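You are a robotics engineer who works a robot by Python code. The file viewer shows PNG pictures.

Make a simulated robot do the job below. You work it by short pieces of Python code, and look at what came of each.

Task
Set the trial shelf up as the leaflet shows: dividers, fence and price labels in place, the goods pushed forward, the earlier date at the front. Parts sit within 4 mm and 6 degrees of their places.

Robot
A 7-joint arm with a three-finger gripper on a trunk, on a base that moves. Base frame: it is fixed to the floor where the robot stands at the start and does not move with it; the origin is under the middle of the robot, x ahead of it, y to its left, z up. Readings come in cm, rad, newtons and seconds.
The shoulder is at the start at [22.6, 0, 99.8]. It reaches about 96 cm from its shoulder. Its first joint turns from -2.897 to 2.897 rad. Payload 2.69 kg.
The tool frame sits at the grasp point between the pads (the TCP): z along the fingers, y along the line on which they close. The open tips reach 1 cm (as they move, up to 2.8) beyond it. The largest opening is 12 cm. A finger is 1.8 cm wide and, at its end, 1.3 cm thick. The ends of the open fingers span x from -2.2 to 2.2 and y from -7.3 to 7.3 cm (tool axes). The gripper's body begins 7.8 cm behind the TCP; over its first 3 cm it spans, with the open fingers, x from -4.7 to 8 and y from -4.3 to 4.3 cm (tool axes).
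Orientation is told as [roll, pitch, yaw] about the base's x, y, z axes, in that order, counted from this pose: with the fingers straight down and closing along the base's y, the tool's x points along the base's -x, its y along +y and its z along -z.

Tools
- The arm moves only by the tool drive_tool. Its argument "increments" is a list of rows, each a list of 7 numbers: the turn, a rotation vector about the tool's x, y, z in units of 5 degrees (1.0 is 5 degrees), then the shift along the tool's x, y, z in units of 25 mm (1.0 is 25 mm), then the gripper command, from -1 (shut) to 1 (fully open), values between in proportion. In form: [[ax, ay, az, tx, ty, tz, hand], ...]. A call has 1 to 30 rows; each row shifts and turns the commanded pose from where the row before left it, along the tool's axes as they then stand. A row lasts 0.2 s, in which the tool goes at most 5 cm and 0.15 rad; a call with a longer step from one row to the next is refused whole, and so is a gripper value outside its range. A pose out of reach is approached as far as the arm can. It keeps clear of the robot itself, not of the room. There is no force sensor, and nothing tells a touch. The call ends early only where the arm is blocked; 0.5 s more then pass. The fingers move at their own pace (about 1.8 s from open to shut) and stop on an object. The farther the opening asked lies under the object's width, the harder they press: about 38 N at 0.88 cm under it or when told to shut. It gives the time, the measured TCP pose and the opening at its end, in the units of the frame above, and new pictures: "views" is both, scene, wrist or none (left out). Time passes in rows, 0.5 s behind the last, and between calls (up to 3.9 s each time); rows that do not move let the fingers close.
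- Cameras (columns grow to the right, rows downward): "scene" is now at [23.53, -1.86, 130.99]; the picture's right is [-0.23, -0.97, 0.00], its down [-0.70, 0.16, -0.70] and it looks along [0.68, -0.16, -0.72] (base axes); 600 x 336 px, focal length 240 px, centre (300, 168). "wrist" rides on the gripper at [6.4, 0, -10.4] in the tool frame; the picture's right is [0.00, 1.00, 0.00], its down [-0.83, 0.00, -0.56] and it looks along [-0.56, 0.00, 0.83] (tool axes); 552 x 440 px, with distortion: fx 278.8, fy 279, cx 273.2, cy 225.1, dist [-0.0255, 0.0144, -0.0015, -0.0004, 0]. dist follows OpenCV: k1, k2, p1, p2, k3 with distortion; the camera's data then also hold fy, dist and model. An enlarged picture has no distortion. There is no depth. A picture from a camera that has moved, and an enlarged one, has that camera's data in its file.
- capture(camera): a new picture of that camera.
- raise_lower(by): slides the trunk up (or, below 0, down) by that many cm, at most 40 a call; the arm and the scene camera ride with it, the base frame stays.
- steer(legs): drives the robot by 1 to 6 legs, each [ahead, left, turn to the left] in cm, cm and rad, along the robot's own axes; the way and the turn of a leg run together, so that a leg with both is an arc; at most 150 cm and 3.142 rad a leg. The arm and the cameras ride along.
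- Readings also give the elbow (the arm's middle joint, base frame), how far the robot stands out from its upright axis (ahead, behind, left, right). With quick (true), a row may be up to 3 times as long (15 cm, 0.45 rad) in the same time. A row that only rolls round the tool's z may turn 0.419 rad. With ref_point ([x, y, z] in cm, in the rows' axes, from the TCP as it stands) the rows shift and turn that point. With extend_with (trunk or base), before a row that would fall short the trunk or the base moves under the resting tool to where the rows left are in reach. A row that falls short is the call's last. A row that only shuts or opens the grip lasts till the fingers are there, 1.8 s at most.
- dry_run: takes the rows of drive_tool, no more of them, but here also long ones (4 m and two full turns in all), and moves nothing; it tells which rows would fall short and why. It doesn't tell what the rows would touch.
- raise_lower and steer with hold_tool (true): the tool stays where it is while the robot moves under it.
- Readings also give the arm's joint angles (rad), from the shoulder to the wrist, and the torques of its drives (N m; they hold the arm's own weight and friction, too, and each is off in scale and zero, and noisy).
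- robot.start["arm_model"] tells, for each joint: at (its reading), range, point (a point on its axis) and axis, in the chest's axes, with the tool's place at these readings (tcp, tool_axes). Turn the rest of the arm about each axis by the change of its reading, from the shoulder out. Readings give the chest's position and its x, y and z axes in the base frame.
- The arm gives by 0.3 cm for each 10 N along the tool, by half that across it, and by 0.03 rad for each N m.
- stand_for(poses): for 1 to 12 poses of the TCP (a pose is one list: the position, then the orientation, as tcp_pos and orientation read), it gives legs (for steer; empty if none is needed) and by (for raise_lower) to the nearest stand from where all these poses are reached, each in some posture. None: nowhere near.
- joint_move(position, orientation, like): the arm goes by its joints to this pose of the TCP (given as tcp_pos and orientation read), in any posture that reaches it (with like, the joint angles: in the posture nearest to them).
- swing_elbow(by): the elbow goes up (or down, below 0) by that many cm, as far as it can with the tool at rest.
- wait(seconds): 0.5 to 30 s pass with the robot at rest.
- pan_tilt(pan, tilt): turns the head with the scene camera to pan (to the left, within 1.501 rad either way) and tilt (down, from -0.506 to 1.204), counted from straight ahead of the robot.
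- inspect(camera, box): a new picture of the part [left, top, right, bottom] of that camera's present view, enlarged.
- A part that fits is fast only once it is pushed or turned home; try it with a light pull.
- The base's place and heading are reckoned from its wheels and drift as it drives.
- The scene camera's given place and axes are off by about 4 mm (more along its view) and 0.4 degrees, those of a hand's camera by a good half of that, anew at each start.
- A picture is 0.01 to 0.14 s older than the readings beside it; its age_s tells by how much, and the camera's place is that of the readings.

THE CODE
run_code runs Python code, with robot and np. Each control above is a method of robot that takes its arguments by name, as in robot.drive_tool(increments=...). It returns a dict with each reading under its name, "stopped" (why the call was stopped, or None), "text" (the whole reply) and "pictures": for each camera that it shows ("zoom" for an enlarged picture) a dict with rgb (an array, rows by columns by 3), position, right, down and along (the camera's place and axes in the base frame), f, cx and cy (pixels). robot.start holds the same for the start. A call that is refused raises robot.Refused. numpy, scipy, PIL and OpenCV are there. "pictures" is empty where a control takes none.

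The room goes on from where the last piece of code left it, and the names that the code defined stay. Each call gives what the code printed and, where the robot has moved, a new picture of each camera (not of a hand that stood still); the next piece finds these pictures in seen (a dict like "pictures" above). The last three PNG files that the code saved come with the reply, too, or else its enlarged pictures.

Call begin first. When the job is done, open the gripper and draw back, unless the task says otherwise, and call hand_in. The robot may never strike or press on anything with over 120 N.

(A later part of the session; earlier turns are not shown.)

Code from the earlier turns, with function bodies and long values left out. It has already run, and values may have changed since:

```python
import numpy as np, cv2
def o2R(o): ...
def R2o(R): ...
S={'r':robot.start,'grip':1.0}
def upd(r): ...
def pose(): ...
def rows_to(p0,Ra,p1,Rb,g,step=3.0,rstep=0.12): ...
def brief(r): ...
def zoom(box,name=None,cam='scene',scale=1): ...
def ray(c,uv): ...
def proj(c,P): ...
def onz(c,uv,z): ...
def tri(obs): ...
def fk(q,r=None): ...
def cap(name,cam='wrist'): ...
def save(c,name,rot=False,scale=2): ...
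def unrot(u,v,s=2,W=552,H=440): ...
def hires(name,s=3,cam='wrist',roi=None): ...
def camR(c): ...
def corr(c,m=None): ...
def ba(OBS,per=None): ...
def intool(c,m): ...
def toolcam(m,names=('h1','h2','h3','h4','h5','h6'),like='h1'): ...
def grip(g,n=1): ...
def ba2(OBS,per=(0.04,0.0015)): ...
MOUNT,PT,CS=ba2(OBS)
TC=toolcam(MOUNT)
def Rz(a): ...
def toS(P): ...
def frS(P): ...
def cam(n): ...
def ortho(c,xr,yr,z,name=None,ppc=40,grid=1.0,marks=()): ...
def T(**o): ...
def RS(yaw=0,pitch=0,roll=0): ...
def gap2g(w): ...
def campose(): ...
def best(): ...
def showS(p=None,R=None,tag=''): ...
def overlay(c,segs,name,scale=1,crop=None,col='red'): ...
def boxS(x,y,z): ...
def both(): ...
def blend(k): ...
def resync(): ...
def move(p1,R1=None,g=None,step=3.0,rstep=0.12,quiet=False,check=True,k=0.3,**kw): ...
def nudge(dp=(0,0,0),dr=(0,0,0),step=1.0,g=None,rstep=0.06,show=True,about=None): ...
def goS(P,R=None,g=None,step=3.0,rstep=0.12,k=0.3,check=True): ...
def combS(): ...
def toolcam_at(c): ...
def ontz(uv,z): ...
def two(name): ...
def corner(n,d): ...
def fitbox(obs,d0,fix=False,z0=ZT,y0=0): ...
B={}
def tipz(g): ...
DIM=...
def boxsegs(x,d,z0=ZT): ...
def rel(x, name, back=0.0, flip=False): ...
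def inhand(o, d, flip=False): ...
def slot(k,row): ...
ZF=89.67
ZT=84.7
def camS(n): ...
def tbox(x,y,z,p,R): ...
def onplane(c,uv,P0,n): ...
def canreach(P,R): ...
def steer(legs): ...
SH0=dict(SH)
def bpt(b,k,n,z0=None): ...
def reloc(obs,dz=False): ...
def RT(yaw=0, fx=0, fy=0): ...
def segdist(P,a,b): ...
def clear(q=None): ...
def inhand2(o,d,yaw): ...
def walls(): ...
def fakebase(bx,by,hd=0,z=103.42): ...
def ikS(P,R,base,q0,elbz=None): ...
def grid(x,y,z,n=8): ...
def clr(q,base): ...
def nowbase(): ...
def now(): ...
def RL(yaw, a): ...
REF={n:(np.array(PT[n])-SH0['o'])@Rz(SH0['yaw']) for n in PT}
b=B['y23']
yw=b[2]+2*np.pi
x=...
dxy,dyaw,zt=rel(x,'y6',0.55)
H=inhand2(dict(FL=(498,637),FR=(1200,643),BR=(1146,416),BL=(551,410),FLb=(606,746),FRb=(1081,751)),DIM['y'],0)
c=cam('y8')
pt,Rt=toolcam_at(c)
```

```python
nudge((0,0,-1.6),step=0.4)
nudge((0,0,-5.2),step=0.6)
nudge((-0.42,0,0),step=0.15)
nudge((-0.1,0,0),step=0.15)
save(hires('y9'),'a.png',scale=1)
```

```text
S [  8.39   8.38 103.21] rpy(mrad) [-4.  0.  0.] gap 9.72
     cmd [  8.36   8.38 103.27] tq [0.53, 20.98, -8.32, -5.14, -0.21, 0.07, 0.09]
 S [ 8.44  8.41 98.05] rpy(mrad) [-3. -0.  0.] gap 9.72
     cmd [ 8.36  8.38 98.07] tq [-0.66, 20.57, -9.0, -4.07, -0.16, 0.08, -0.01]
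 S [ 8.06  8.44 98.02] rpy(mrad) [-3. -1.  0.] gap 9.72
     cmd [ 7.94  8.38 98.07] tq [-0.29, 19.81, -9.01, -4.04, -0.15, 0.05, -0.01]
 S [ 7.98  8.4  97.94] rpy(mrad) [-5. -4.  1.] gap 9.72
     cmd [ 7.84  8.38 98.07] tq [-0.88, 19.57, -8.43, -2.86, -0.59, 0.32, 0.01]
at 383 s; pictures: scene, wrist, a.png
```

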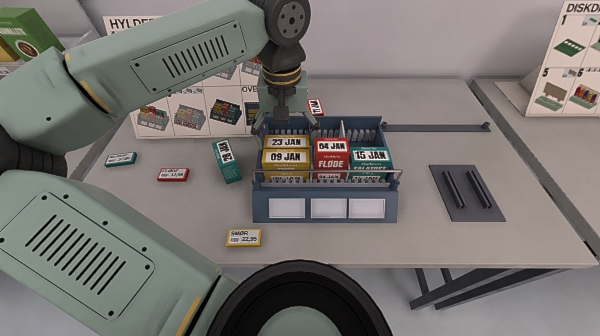

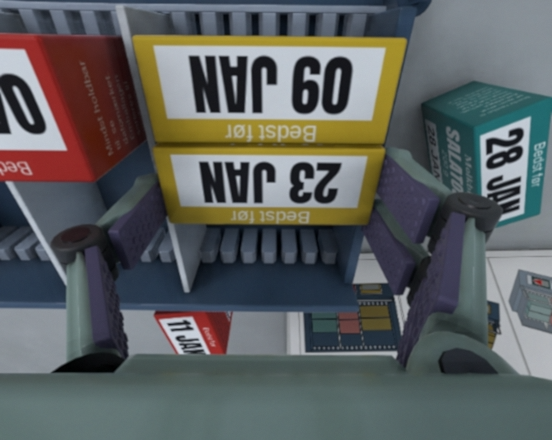

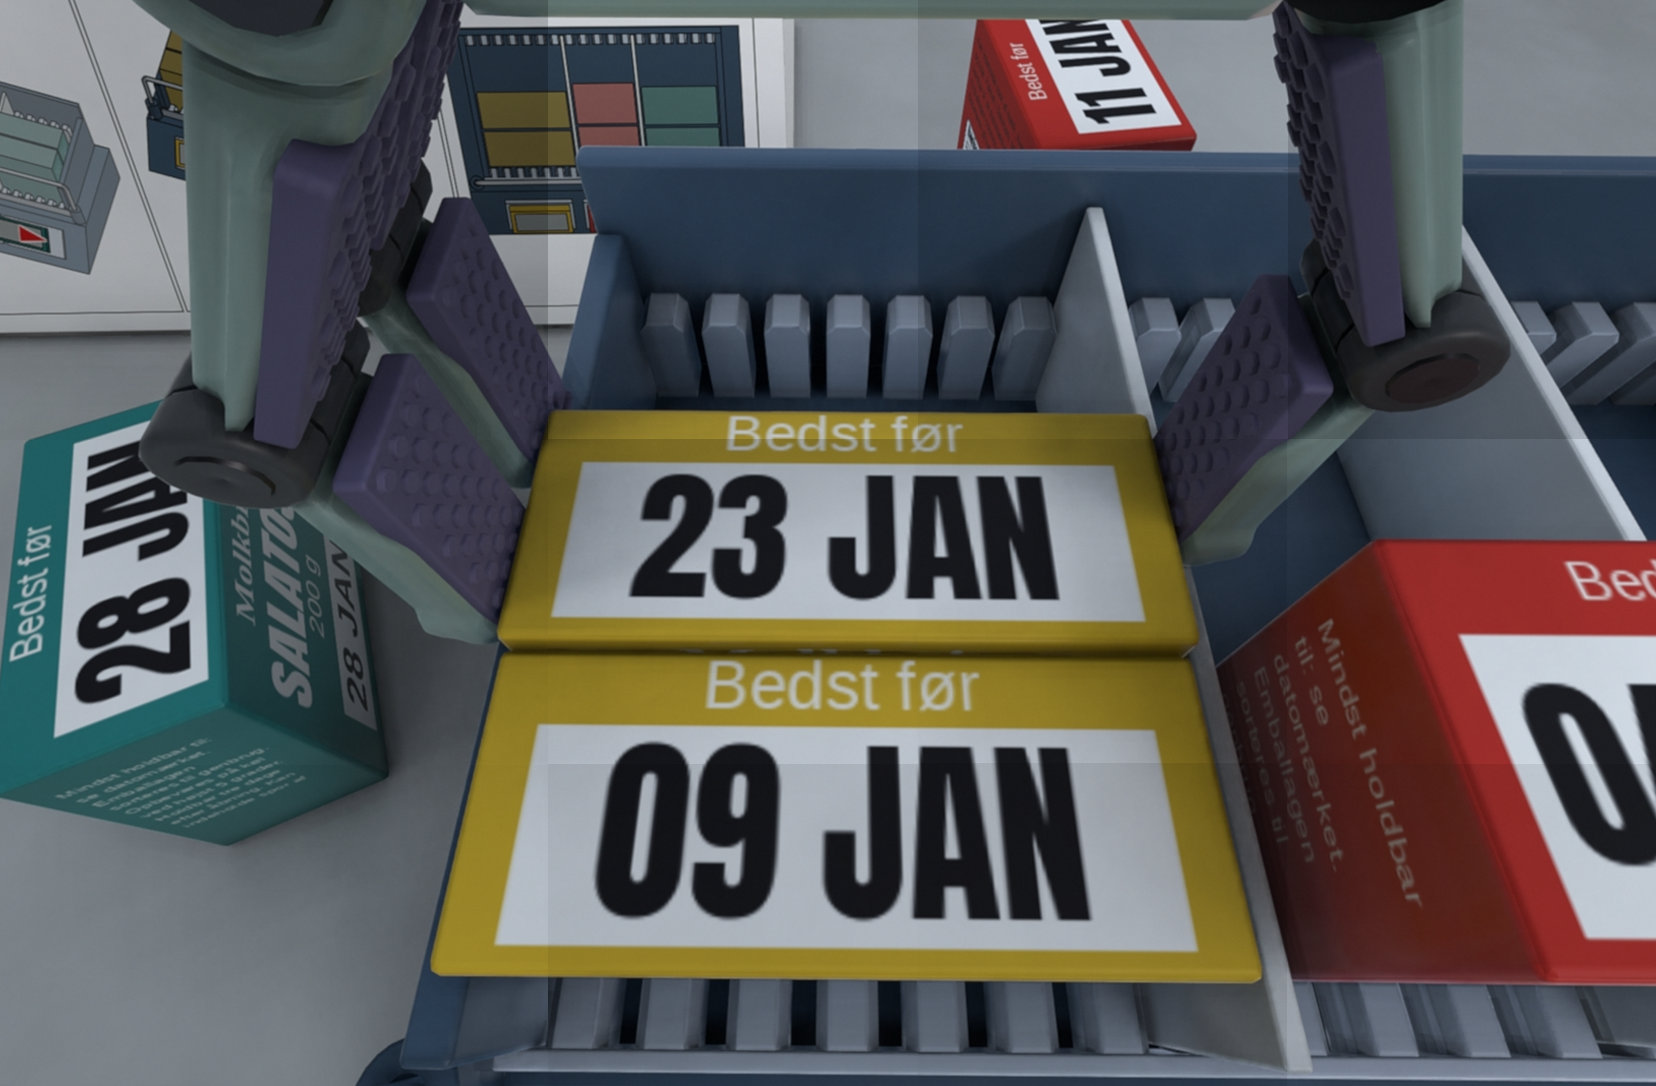

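```python
nudge((0.06,0,-0.1),step=0.15)
grip(gap2g(10.45))
nudge((0,0,4),step=0.7)
goS([8.5,10,106],RT(0),g=1,step=2)
c=hires('y10',roi=[100,0,450,200]); overlay(cam('y10'),combS()+[boxsegs(slot('y',i),DIM['y'],ZF)[0] for i in (0,1)],'b.png')
b=B['g28']; yw=b[2]+np.pi
goS([8.7,23.4,107],RT(2.0))
goS([8.7,23.4,107],RT(4.0))
goS([b[0],b[1],105],RT(yw))
goS([b[0],b[1],97],RT(yw),step=2,g=gap2g(10.5))
hires('g6'); overlay(cam('g6'),boxsegs(b,DIM['g'],ZT),'a.png')
```

```text
S [ 7.95  8.36 97.92] rpy(mrad) [-4. -1. -0.] gap 9.72
     cmd [ 7.9   8.38 97.97] tq [-0.23, 19.64, -8.7, -3.89, -0.31, 0.07, 0.06]
t 384.1 tcp [69.63, -13.4, 97.97] o [0.004, -0.003, -0.078] gap 10.48 stop None elbow [49.39, 15.82, 116.44] q [-1.222, 1.899, 1.23, 2.117, 1.117, 1.676, 2.168]
 S [  7.93   8.42 101.97] rpy(mrad) [ 5. -3.  2.] gap 10.43
     cmd [  7.9    8.38 101.97] tq [0.16, 19.18, -8.08, -4.27, -0.12, 0.1, 0.04]
 S [  8.52   9.97 106.  ] rpy(mrad) [ 4. -2.  2.] gap 11.97
   q [-1.23  1.97  1.1   1.96  1.01  1.81  2.25] elbow [-15.  35. 119.] stop None
 S [  8.72  23.32 106.87] rpy(mrad) [  -0.   -4. 1998.] gap 11.97
   q [-1.46  1.98  1.15  1.81  1.06  1.84  0.64] elbow [-23.  37. 120.] stop None
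 S [  8.62  23.32 106.97] rpy(mrad) [   -1.     1. -2280.] gap 11.97
   q [-1.46  1.98  1.15  1.81  1.06  1.84 -1.37] elbow [-23.  37. 119.] stop None
 S [  8.76  23.33 105.03] rpy(mrad) [    0.     1. -1143.] gap 11.97
   q [-1.48  1.97  1.19  1.85  1.07  1.8  -2.51] elbow [-23.  38. 119.] stop None
 S [ 8.82 23.41 97.  ] rpy(mrad) [    1.     0. -1143.] gap 10.48
   q [-1.49  1.87  1.3   1.98  1.19  1.69 -2.55] elbow [-23.  39. 115.] stop None
at 398 s; pictures: scene, wrist, b.png, a.png
```

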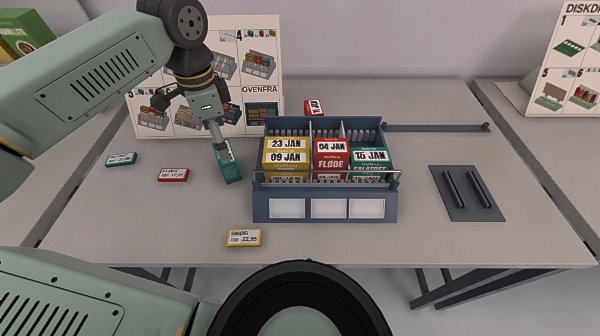

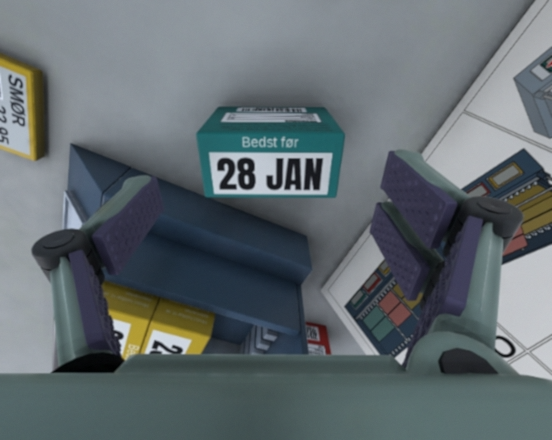

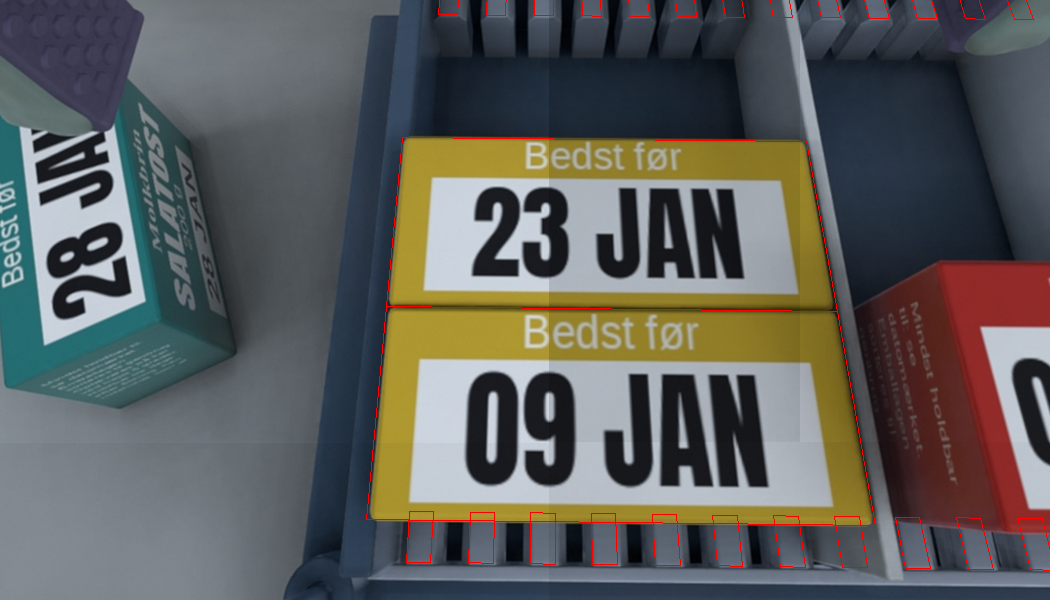

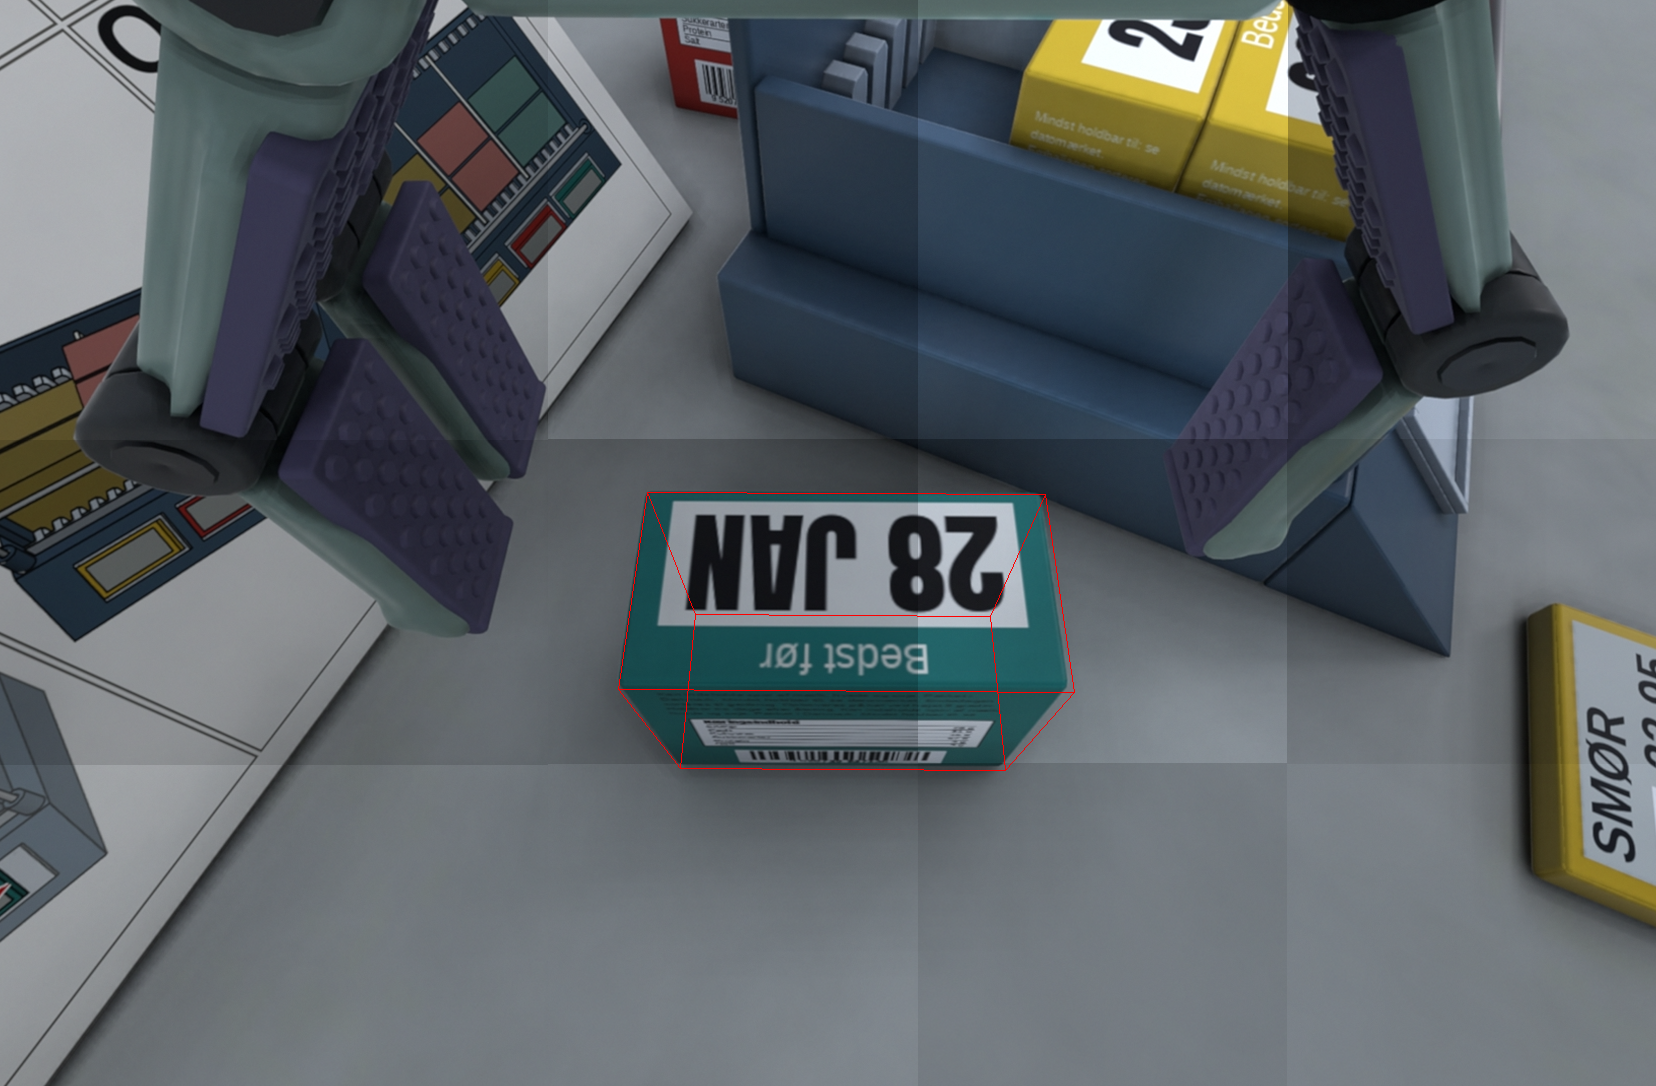

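```python
x=fitbox({'g6':dict(FR=(647,492),FL=(1043,492),BL=(1068,688),BR=(619,686),BRb=(679,765),BLb=(1003,766))},DIM['g'],z0=ZT,fix=True)
dxy,dyaw,zt=rel(x,'g6',0.5,flip=True); print(dxy,dyaw,zt)
nudge((dxy[0],dxy[1],0),(0,0,dyaw),g=gap2g(9.6))
nudge((0,0,93.45-zt),step=1)
grip(gap2g(8.2-0.8)); grip(S['grip']); showS()
nudge((0,0,2),step=0.5)
save(hires('g7'),'a.png',scale=1)
```

```text
fit [ 8.782 23.373  2.004] rms 1.5
[-0.202  0.46 ] 0.0036971137077586036 97.01394821433507
 S [ 8.46 23.94 96.99] rpy(mrad) [    1.     1. -1143.] gap 9.56
     cmd [ 8.54 23.88 97.  ] tq [0.14, 22.25, -8.67, -3.15, 0.0, -0.01, -0.05]
 S [ 8.57 23.93 93.49] rpy(mrad) [    0.     1. -1142.] gap 9.56
     cmd [ 8.54 23.88 93.44] tq [-0.23, 21.54, -8.74, -2.88, -0.07, -0.07, -0.01]
t 401.3 tcp [71.63, 2.04, 93.47] o [0.001, 0.001, -1.221] gap 8.19 stop None elbow [40.45, 20.38, 113.54] q [-1.506, 1.831, 1.367, 2.021, 1.248, 1.637, -2.55]
t 401.6 tcp [71.64, 2.04, 93.47] o [-0.001, 0.001, -1.221] gap 8.19 stop None elbow [40.45, 20.38, 113.54] q [-1.506, 1.831, 1.367, 2.021, 1.248, 1.637, -2.55]
 S [ 8.56 23.92 93.51] rpy(mrad) [    0.     1. -1142.] gap 8.19
 S [ 8.55 23.88 95.39] rpy(mrad) [    1.     1. -1143.] gap 8.19
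     cmd [ 8.54 23.88 95.44] tq [1.17, 22.95, -9.47, -3.91, -0.14, 0.13, 0.04]
at 403 s; pictures: scene, wrist, a.png
```

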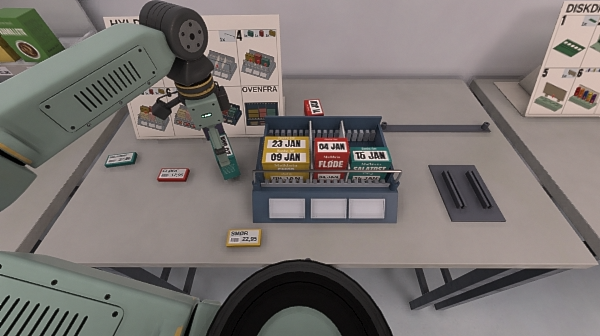

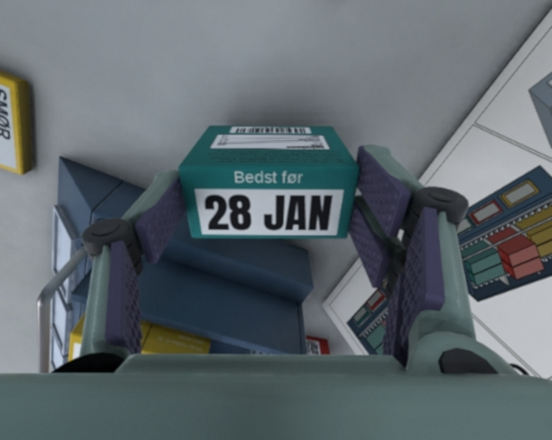

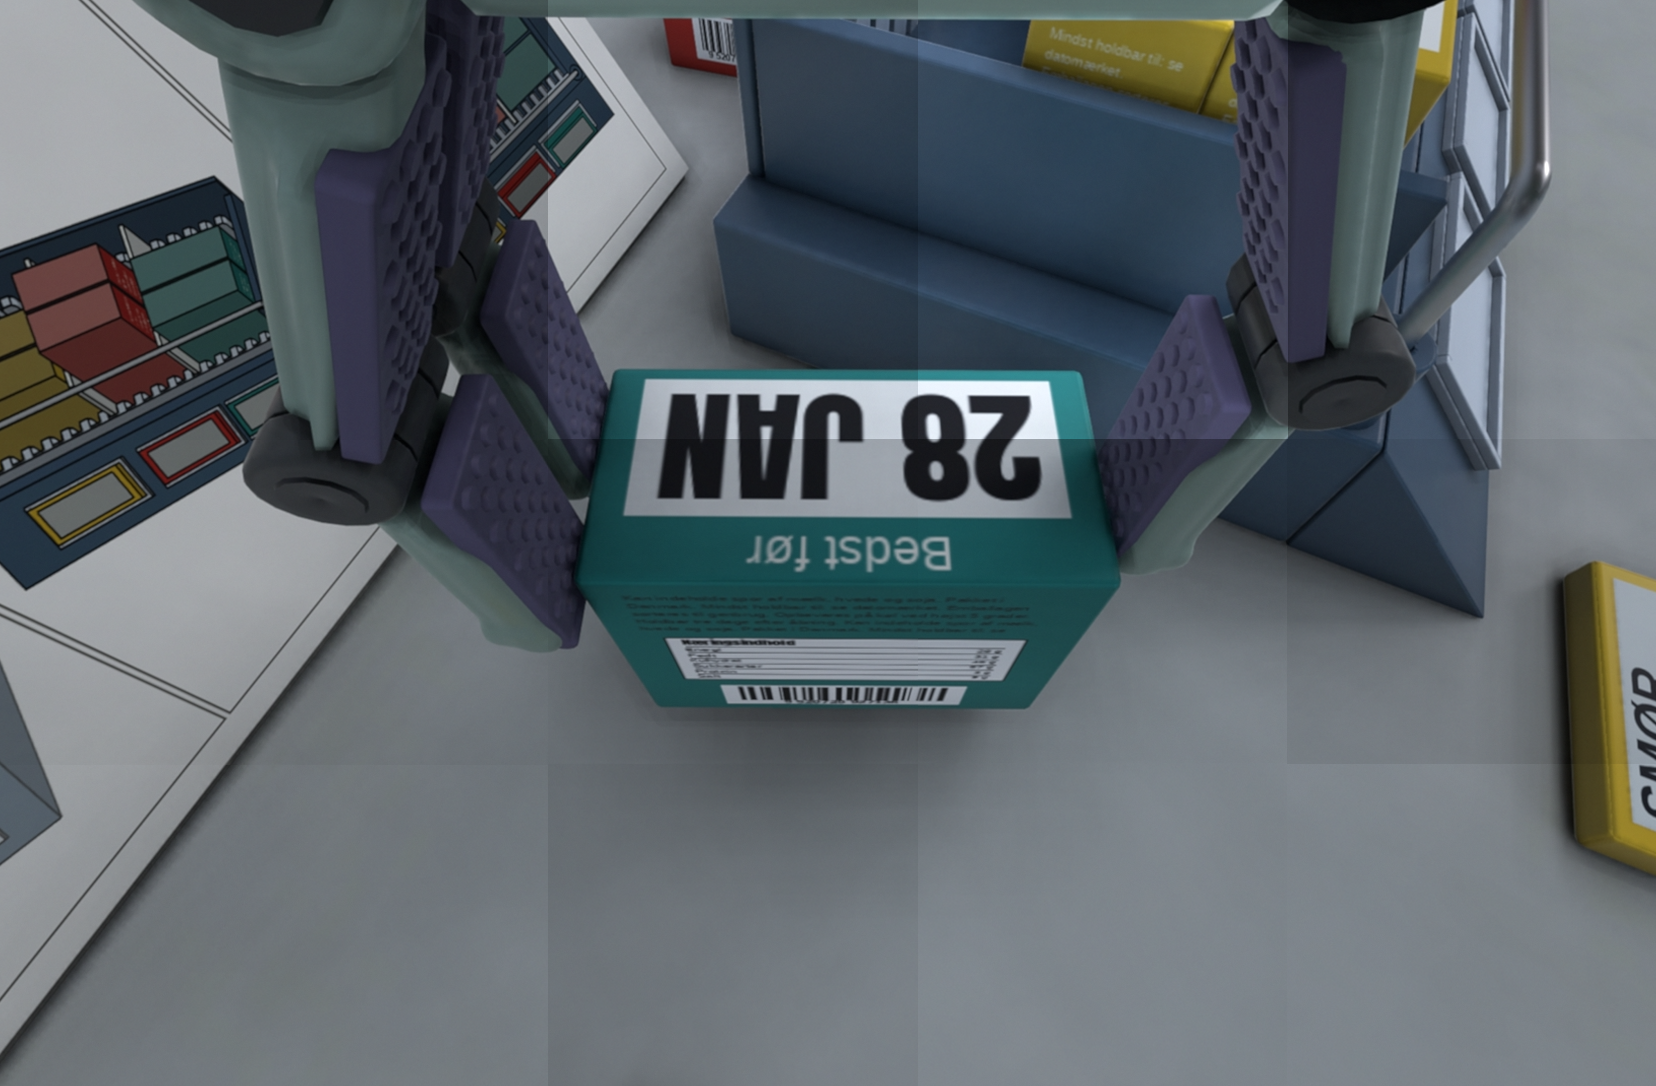

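```python
H=inhand2(dict(FR=(615,369),FL=(1080,371),BL=(1121,585),BR=(577,582),BRb=(659,706),BLb=(1028,708)),DIM['g'],np.pi)
goS([8.5,23.9,109],RT(yw),step=2)
goS([9.5,14,109.5],RT(np.pi+0.3),step=2,rstep=0.09)
goS([8.75,-9.08,109.5],RT(np.pi),step=2)
goS([8.75,-9.08,106.3],RT(np.pi),step=1)
hires('g8'); c=cam('g8'); overlay(c,combS()+walls()+boxsegs(slot('r',0),DIM['r'],ZF)[:1],'a.png'); pt,Rt=toolcam_at(c); showS(pt,Rt); print('box bottom',toS(pt+Rt@H[0]))
z=zoom([320,110,420,190],'b.png',scale=2)
```

```text
in hand bottom [-0.6  -0.02  8.91] top [-0.59 -0.02  1.66] rot mrad [-0. -2. -4.] rms 0.5
 S [  8.6   23.96 109.08] rpy(mrad) [   -1.     1. -1143.] gap 8.19
   q [-1.44  1.97  1.1   1.76  1.06  1.92 -2.5 ] elbow [-22.  37. 119.] stop None
 S [  9.37  14.04 109.61] rpy(mrad) [    5.    -1. -2840.] gap 8.19
   q [-1.25  1.96  1.05  1.83  1.02  1.92 -1.09] elbow [-16.  35. 119.] stop None
 S [  8.71  -8.99 109.57] rpy(mrad) [   3.    1. 3138.] gap 8.19
   q [-0.71  2.08  1.14  1.8   0.96  1.82 -1.27] elbow [ -4.  23. 122.] stop None
 S [  8.76  -9.03 106.16] rpy(mrad) [   2.   -1. 3139.] gap 8.19
   q [-0.72  2.03  1.18  1.87  1.    1.77 -1.3 ] elbow [ -4.  24. 121.] stop None
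 S [  8.7   -9.05 106.1 ] rpy(mrad) [   3.   -1. 3139.] gap 8.19
box bottom [ 8.091 -9.055 97.195]
at 413 s; pictures: scene, wrist, a.png, b.png
```

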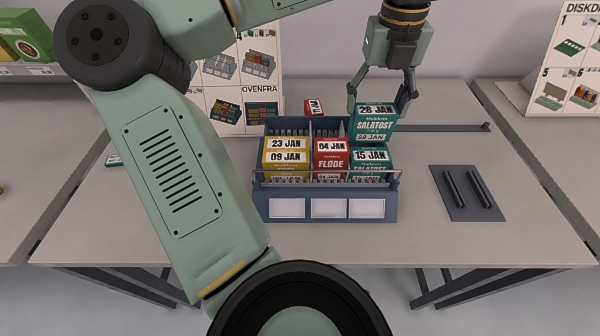

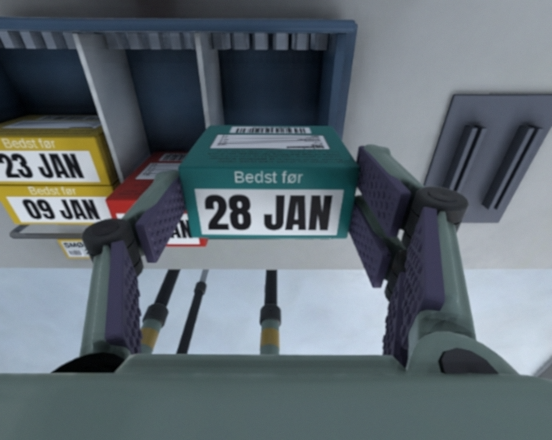

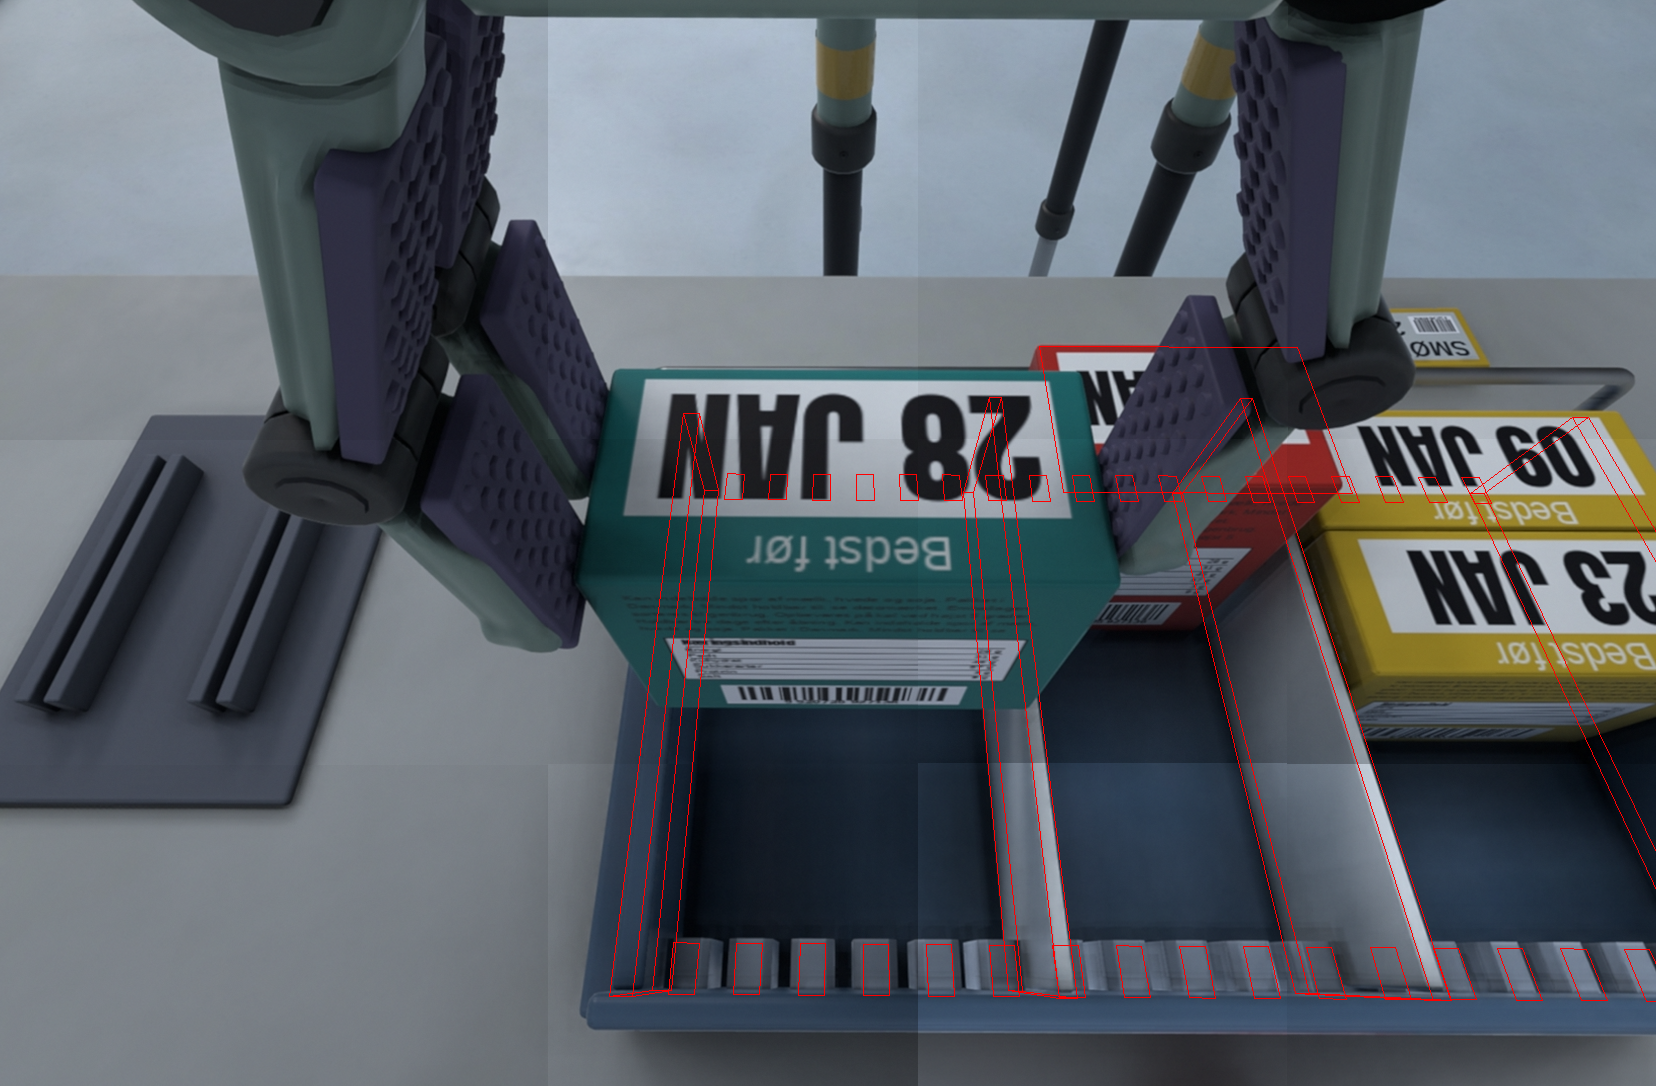

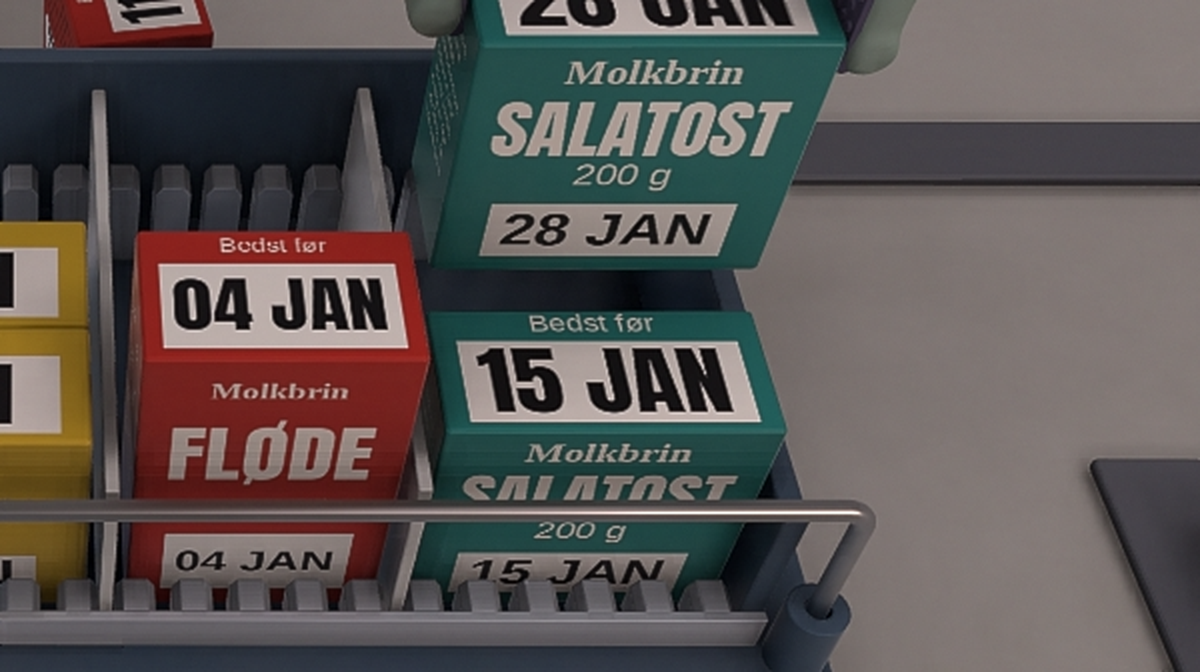

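```python
nudge((0,0,-1.8),step=0.4)
nudge((0,0,-5.6),step=0.6)
nudge((-0.42,0,0),step=0.15)
nudge((-0.1,0,0),step=0.15)
nudge((-0.1,0,0),step=0.15)
save(hires('g9'),'a.png',scale=1)
```

```text
S [  8.77  -9.16 104.46] rpy(mrad) [   2.   -2. 3138.] gap 8.19
     cmd [  8.75  -9.07 104.46] tq [-0.28, 20.61, -8.72, -4.95, -0.08, -0.05, -0.08]
 S [ 8.61 -9.07 98.9 ] rpy(mrad) [   1.   -1. 3138.] gap 8.19
     cmd [ 8.75 -9.07 98.86] tq [-0.77, 21.38, -9.49, -4.35, -0.04, -0.08, -0.05]
 S [ 8.26 -9.05 98.92] rpy(mrad) [   1.   -0. 3138.] gap 8.19
     cmd [ 8.33 -9.07 98.86] tq [-0.1, 21.29, -8.79, -4.47, -0.09, -0.02, 0.02]
 S [ 8.19 -9.   98.93] rpy(mrad) [   2.   -0. 3138.] gap 8.19
     cmd [ 8.23 -9.07 98.86] tq [-0.54, 20.27, -9.06, -4.57, 0.01, -0.1, -0.06]
 S [ 8.16 -9.07 98.85] rpy(mrad) [   2.   -1. 3138.] gap 8.19
     cmd [ 8.13 -9.07 98.86] tq [-0.5, 21.26, -8.62, -4.04, -0.09, -0.05, -0.04]
at 418 s; pictures: scene, wrist, a.png
```

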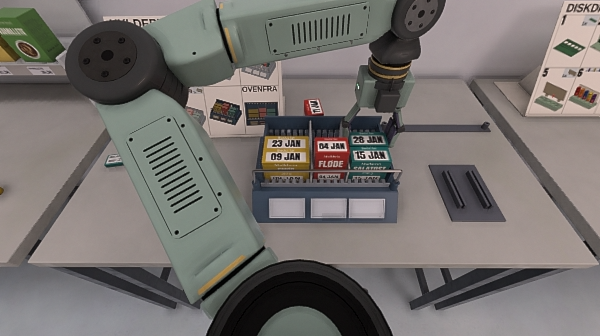

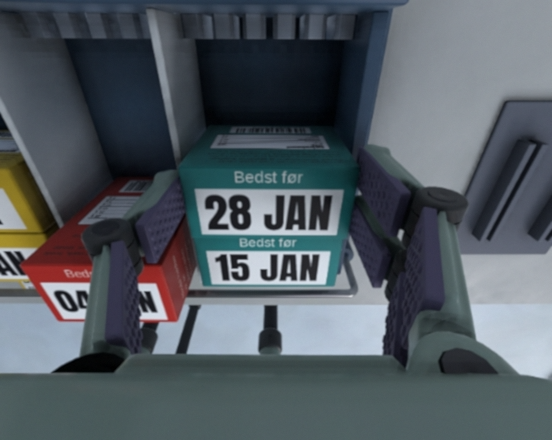

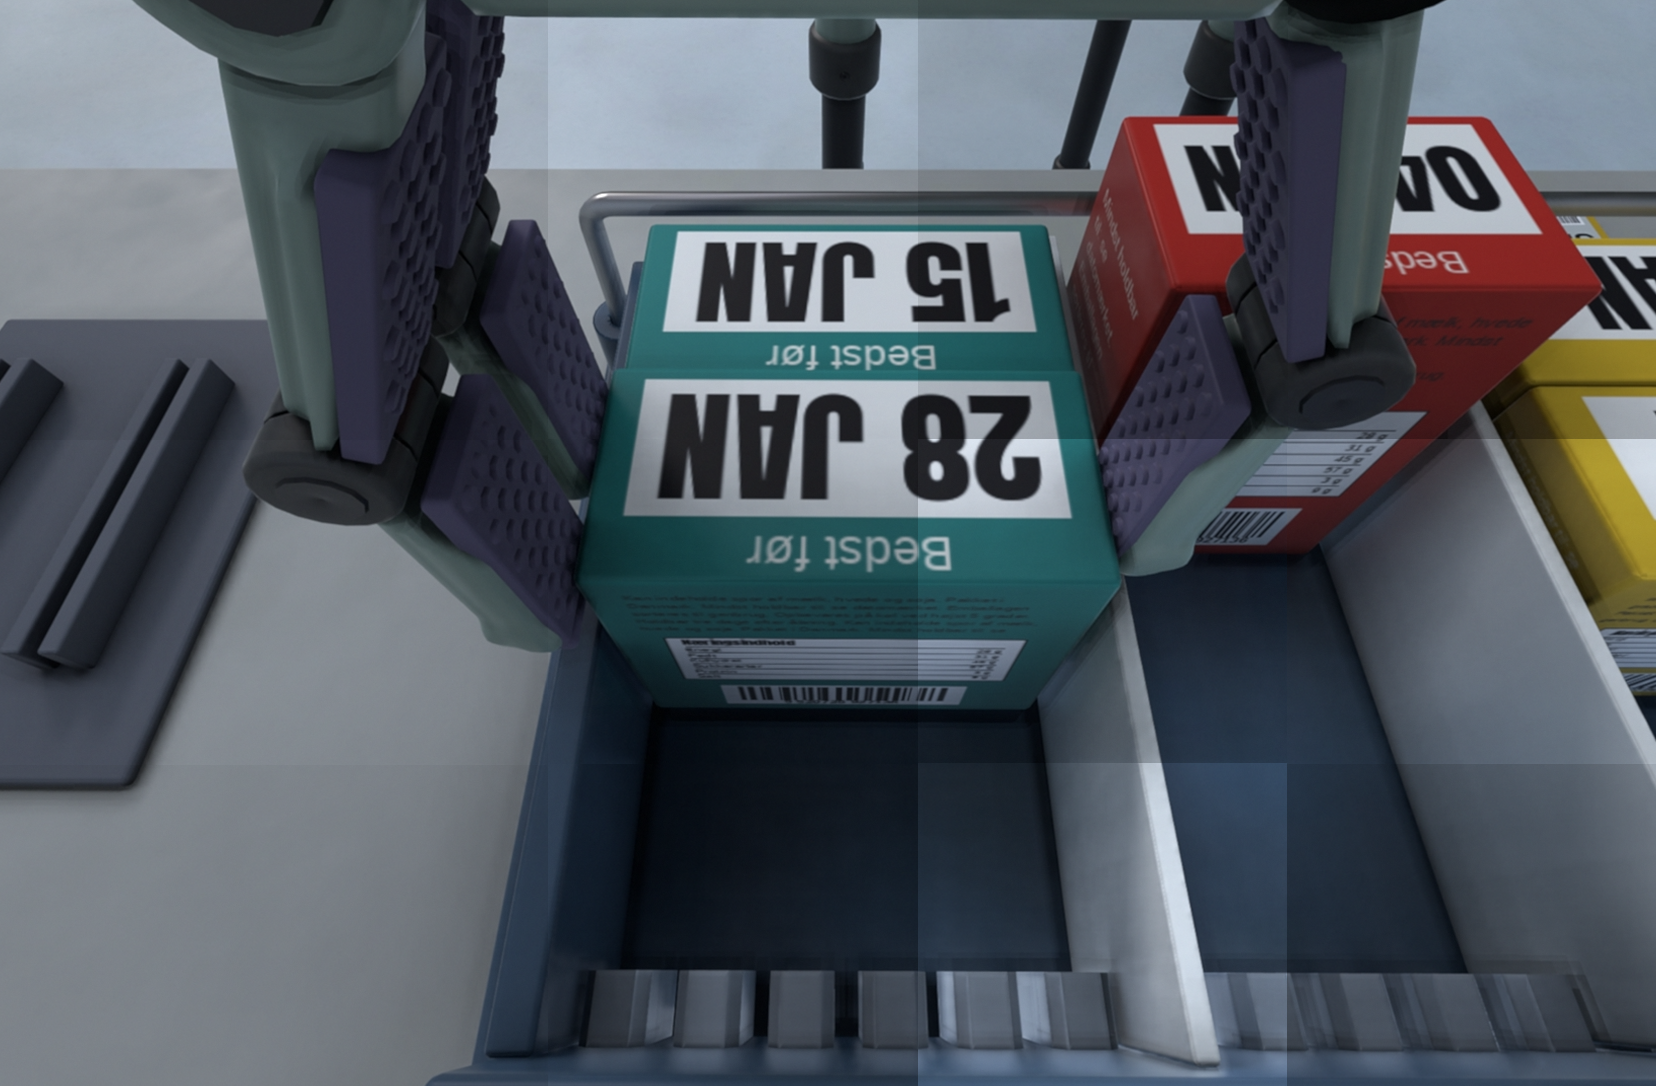

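```python
nudge((-0.1,0,0),step=0.15)
nudge((0.03,0,-0.36),step=0.15)
grip(gap2g(8.95))
nudge((0,0,4),step=0.7)
goS([9,-9,108],RT(np.pi),g=gap2g(9),step=2)
goS([9,-5,108],RT(np.pi/2),step=2)
goS([9,-3,108],RT(0),step=2,g=1)
c=hires('g10'); overlay(cam('g10'),combS()+[boxsegs(slot(k,i),DIM[k],ZF)[0] for i in (0,1) for k in 'yg']+boxsegs(B['r11'],DIM['r'],ZT),'a.png')
```

```text
S [ 8.08 -9.06 98.91] rpy(mrad) [   2.    2. 3138.] gap 8.19
     cmd [ 8.03 -9.07 98.86] tq [0.16, 21.29, -9.47, -3.48, -0.57, -0.01, -0.03]
 S [ 8.03 -9.03 98.6 ] rpy(mrad) [   1.    1. 3140.] gap 8.19
     cmd [ 8.06 -9.07 98.5 ] tq [0.61, 20.06, -9.2, -4.74, -0.59, 0.13, 0.12]
t 420.0 tcp [68.52, -30.7, 98.55] o [-0.006, 0.003, 3.062] gap 8.95 stop None elbow [60.41, 4.26, 118.0] q [-0.737, 1.958, 1.288, 2.021, 1.103, 1.644, -1.353]
 S [  7.95  -9.05 102.48] rpy(mrad) [  -6.    1. 3141.] gap 8.95
     cmd [  8.06  -9.07 102.5 ] tq [0.34, 20.65, -8.32, -4.88, -0.16, 0.05, 0.06]
 S [  8.89  -9.04 108.1 ] rpy(mrad) [  -5.    1. 3142.] gap 8.95
   q [-0.71  2.05  1.16  1.83  0.99  1.8  -1.29] elbow [ -3.  23. 122.] stop None
 S [  8.93  -4.97 108.09] rpy(mrad) [   3.    1. 1572.] gap 8.95
   q [-0.76  1.93  1.06  1.86  1.05  1.92  0.29] elbow [ -3.  26. 118.] stop None
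 S [  9.    -3.04 107.98] rpy(mrad) [ 1.  2. -4.] gap 11.97
   q [-0.82  1.93  1.06  1.88  1.04  1.91  1.9 ] elbow [ -5.  28. 118.] stop None
at 429 s; pictures: scene, wrist, a.png
```

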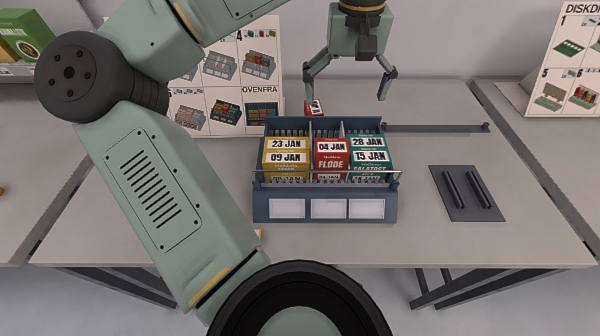

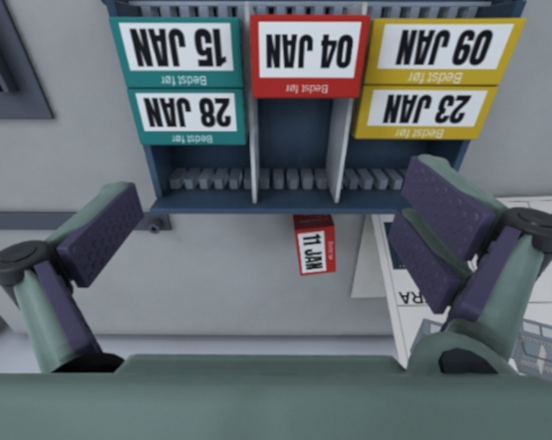

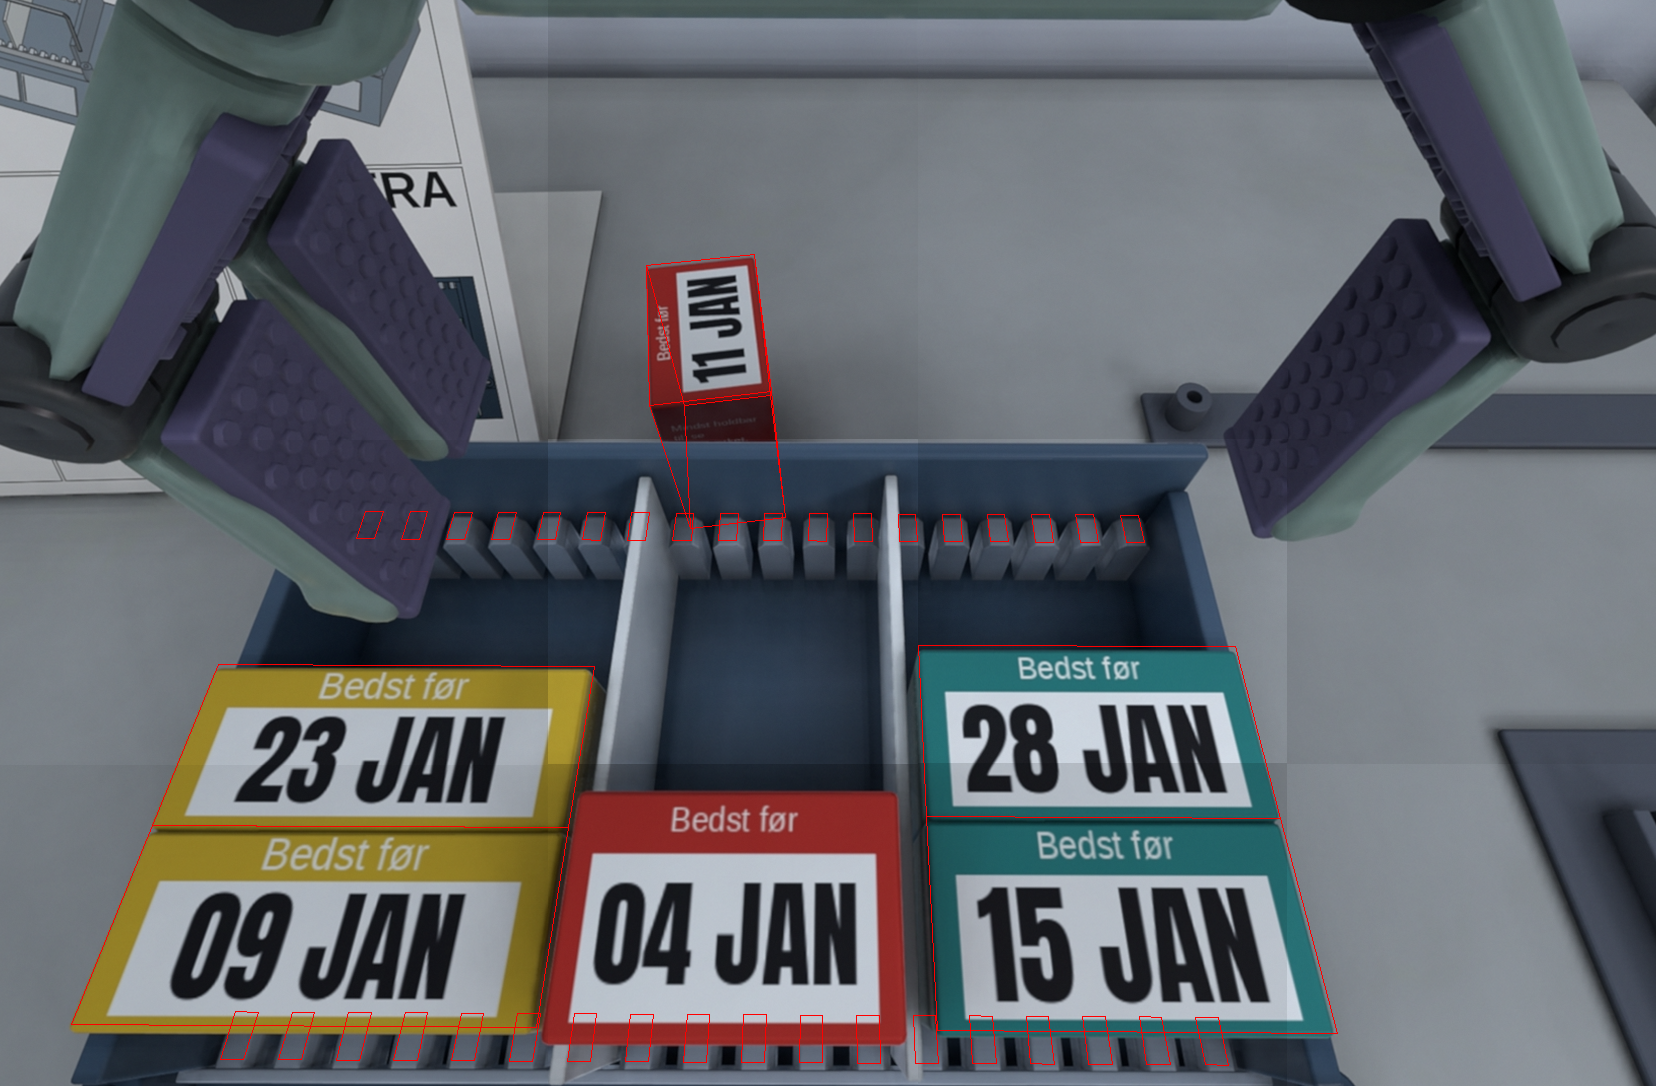

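```python
def ontx(uv,x):
    o,d=ray(TC,uv); return (o+d*(x-o[0])/d[0]).round(2)
print('gap 6 single',ontx((1232,413),0.95),ontx((1299,392),0.95),ontx((1230,444),0.95))
print('gap 6 double',ontx((442,513),2.25),ontx((368,492),2.25),ontx((442,539),2.25))
print('gap 8.2 double',ontx((323,498),2.25),ontx((243,470),2.25),' tip back',ontx((485,635),2.2),ontx((378,525),2.2))
print('gap 3.6 double tip',ontx((646,650),2.2),ontx((700,664),2.2),ontx((725,657),2.2))
b=B['r11']
goS([18,0,106],RT(1.714),g=gap2g(7.3))
goS([b[0],b[1],101.5],RT(1.714),step=2)
hires('r7'); overlay(cam('r7'),boxsegs(b,DIM['r'],ZT)+boxS((15.45,15.96),(-14,14),(89.7,96.7)),'a.png')
```

```text
gap 6 single [ 0.95 -4.3  -2.38] [ 0.95 -4.86 -2.81] [ 0.95 -4.55 -1.71]
gap 6 double [ 2.25  4.33 -2.32] [ 2.25  4.9  -2.78] [ 2.25  4.58 -1.67]
gap 8.2 double [ 2.25  5.42 -2.64] [ 2.25  5.91 -3.21]  tip back [2.2  5.3  1.77] [ 2.2   5.2  -1.91]
gap 3.6 double tip [2.2  3.06 2.41] [2.2  2.32 3.1 ] [2.2  1.88 2.72]
 S [ 17.95   0.03 106.12] rpy(mrad) [   3.    1. 1714.] gap 7.32
   q [-0.82  2.05  1.32  1.64  1.06  1.76  0.5 ] elbow [ -6.  26. 121.] stop None
 S [ 22.3    2.07 101.61] rpy(mrad) [   4.    1. 1711.] gap 7.32
   q [-0.78  1.98  1.41  1.56  1.16  1.72  0.59] elbow [ -4.  26. 118.] stop None
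at 434 s; pictures: scene, wrist, a.png
```

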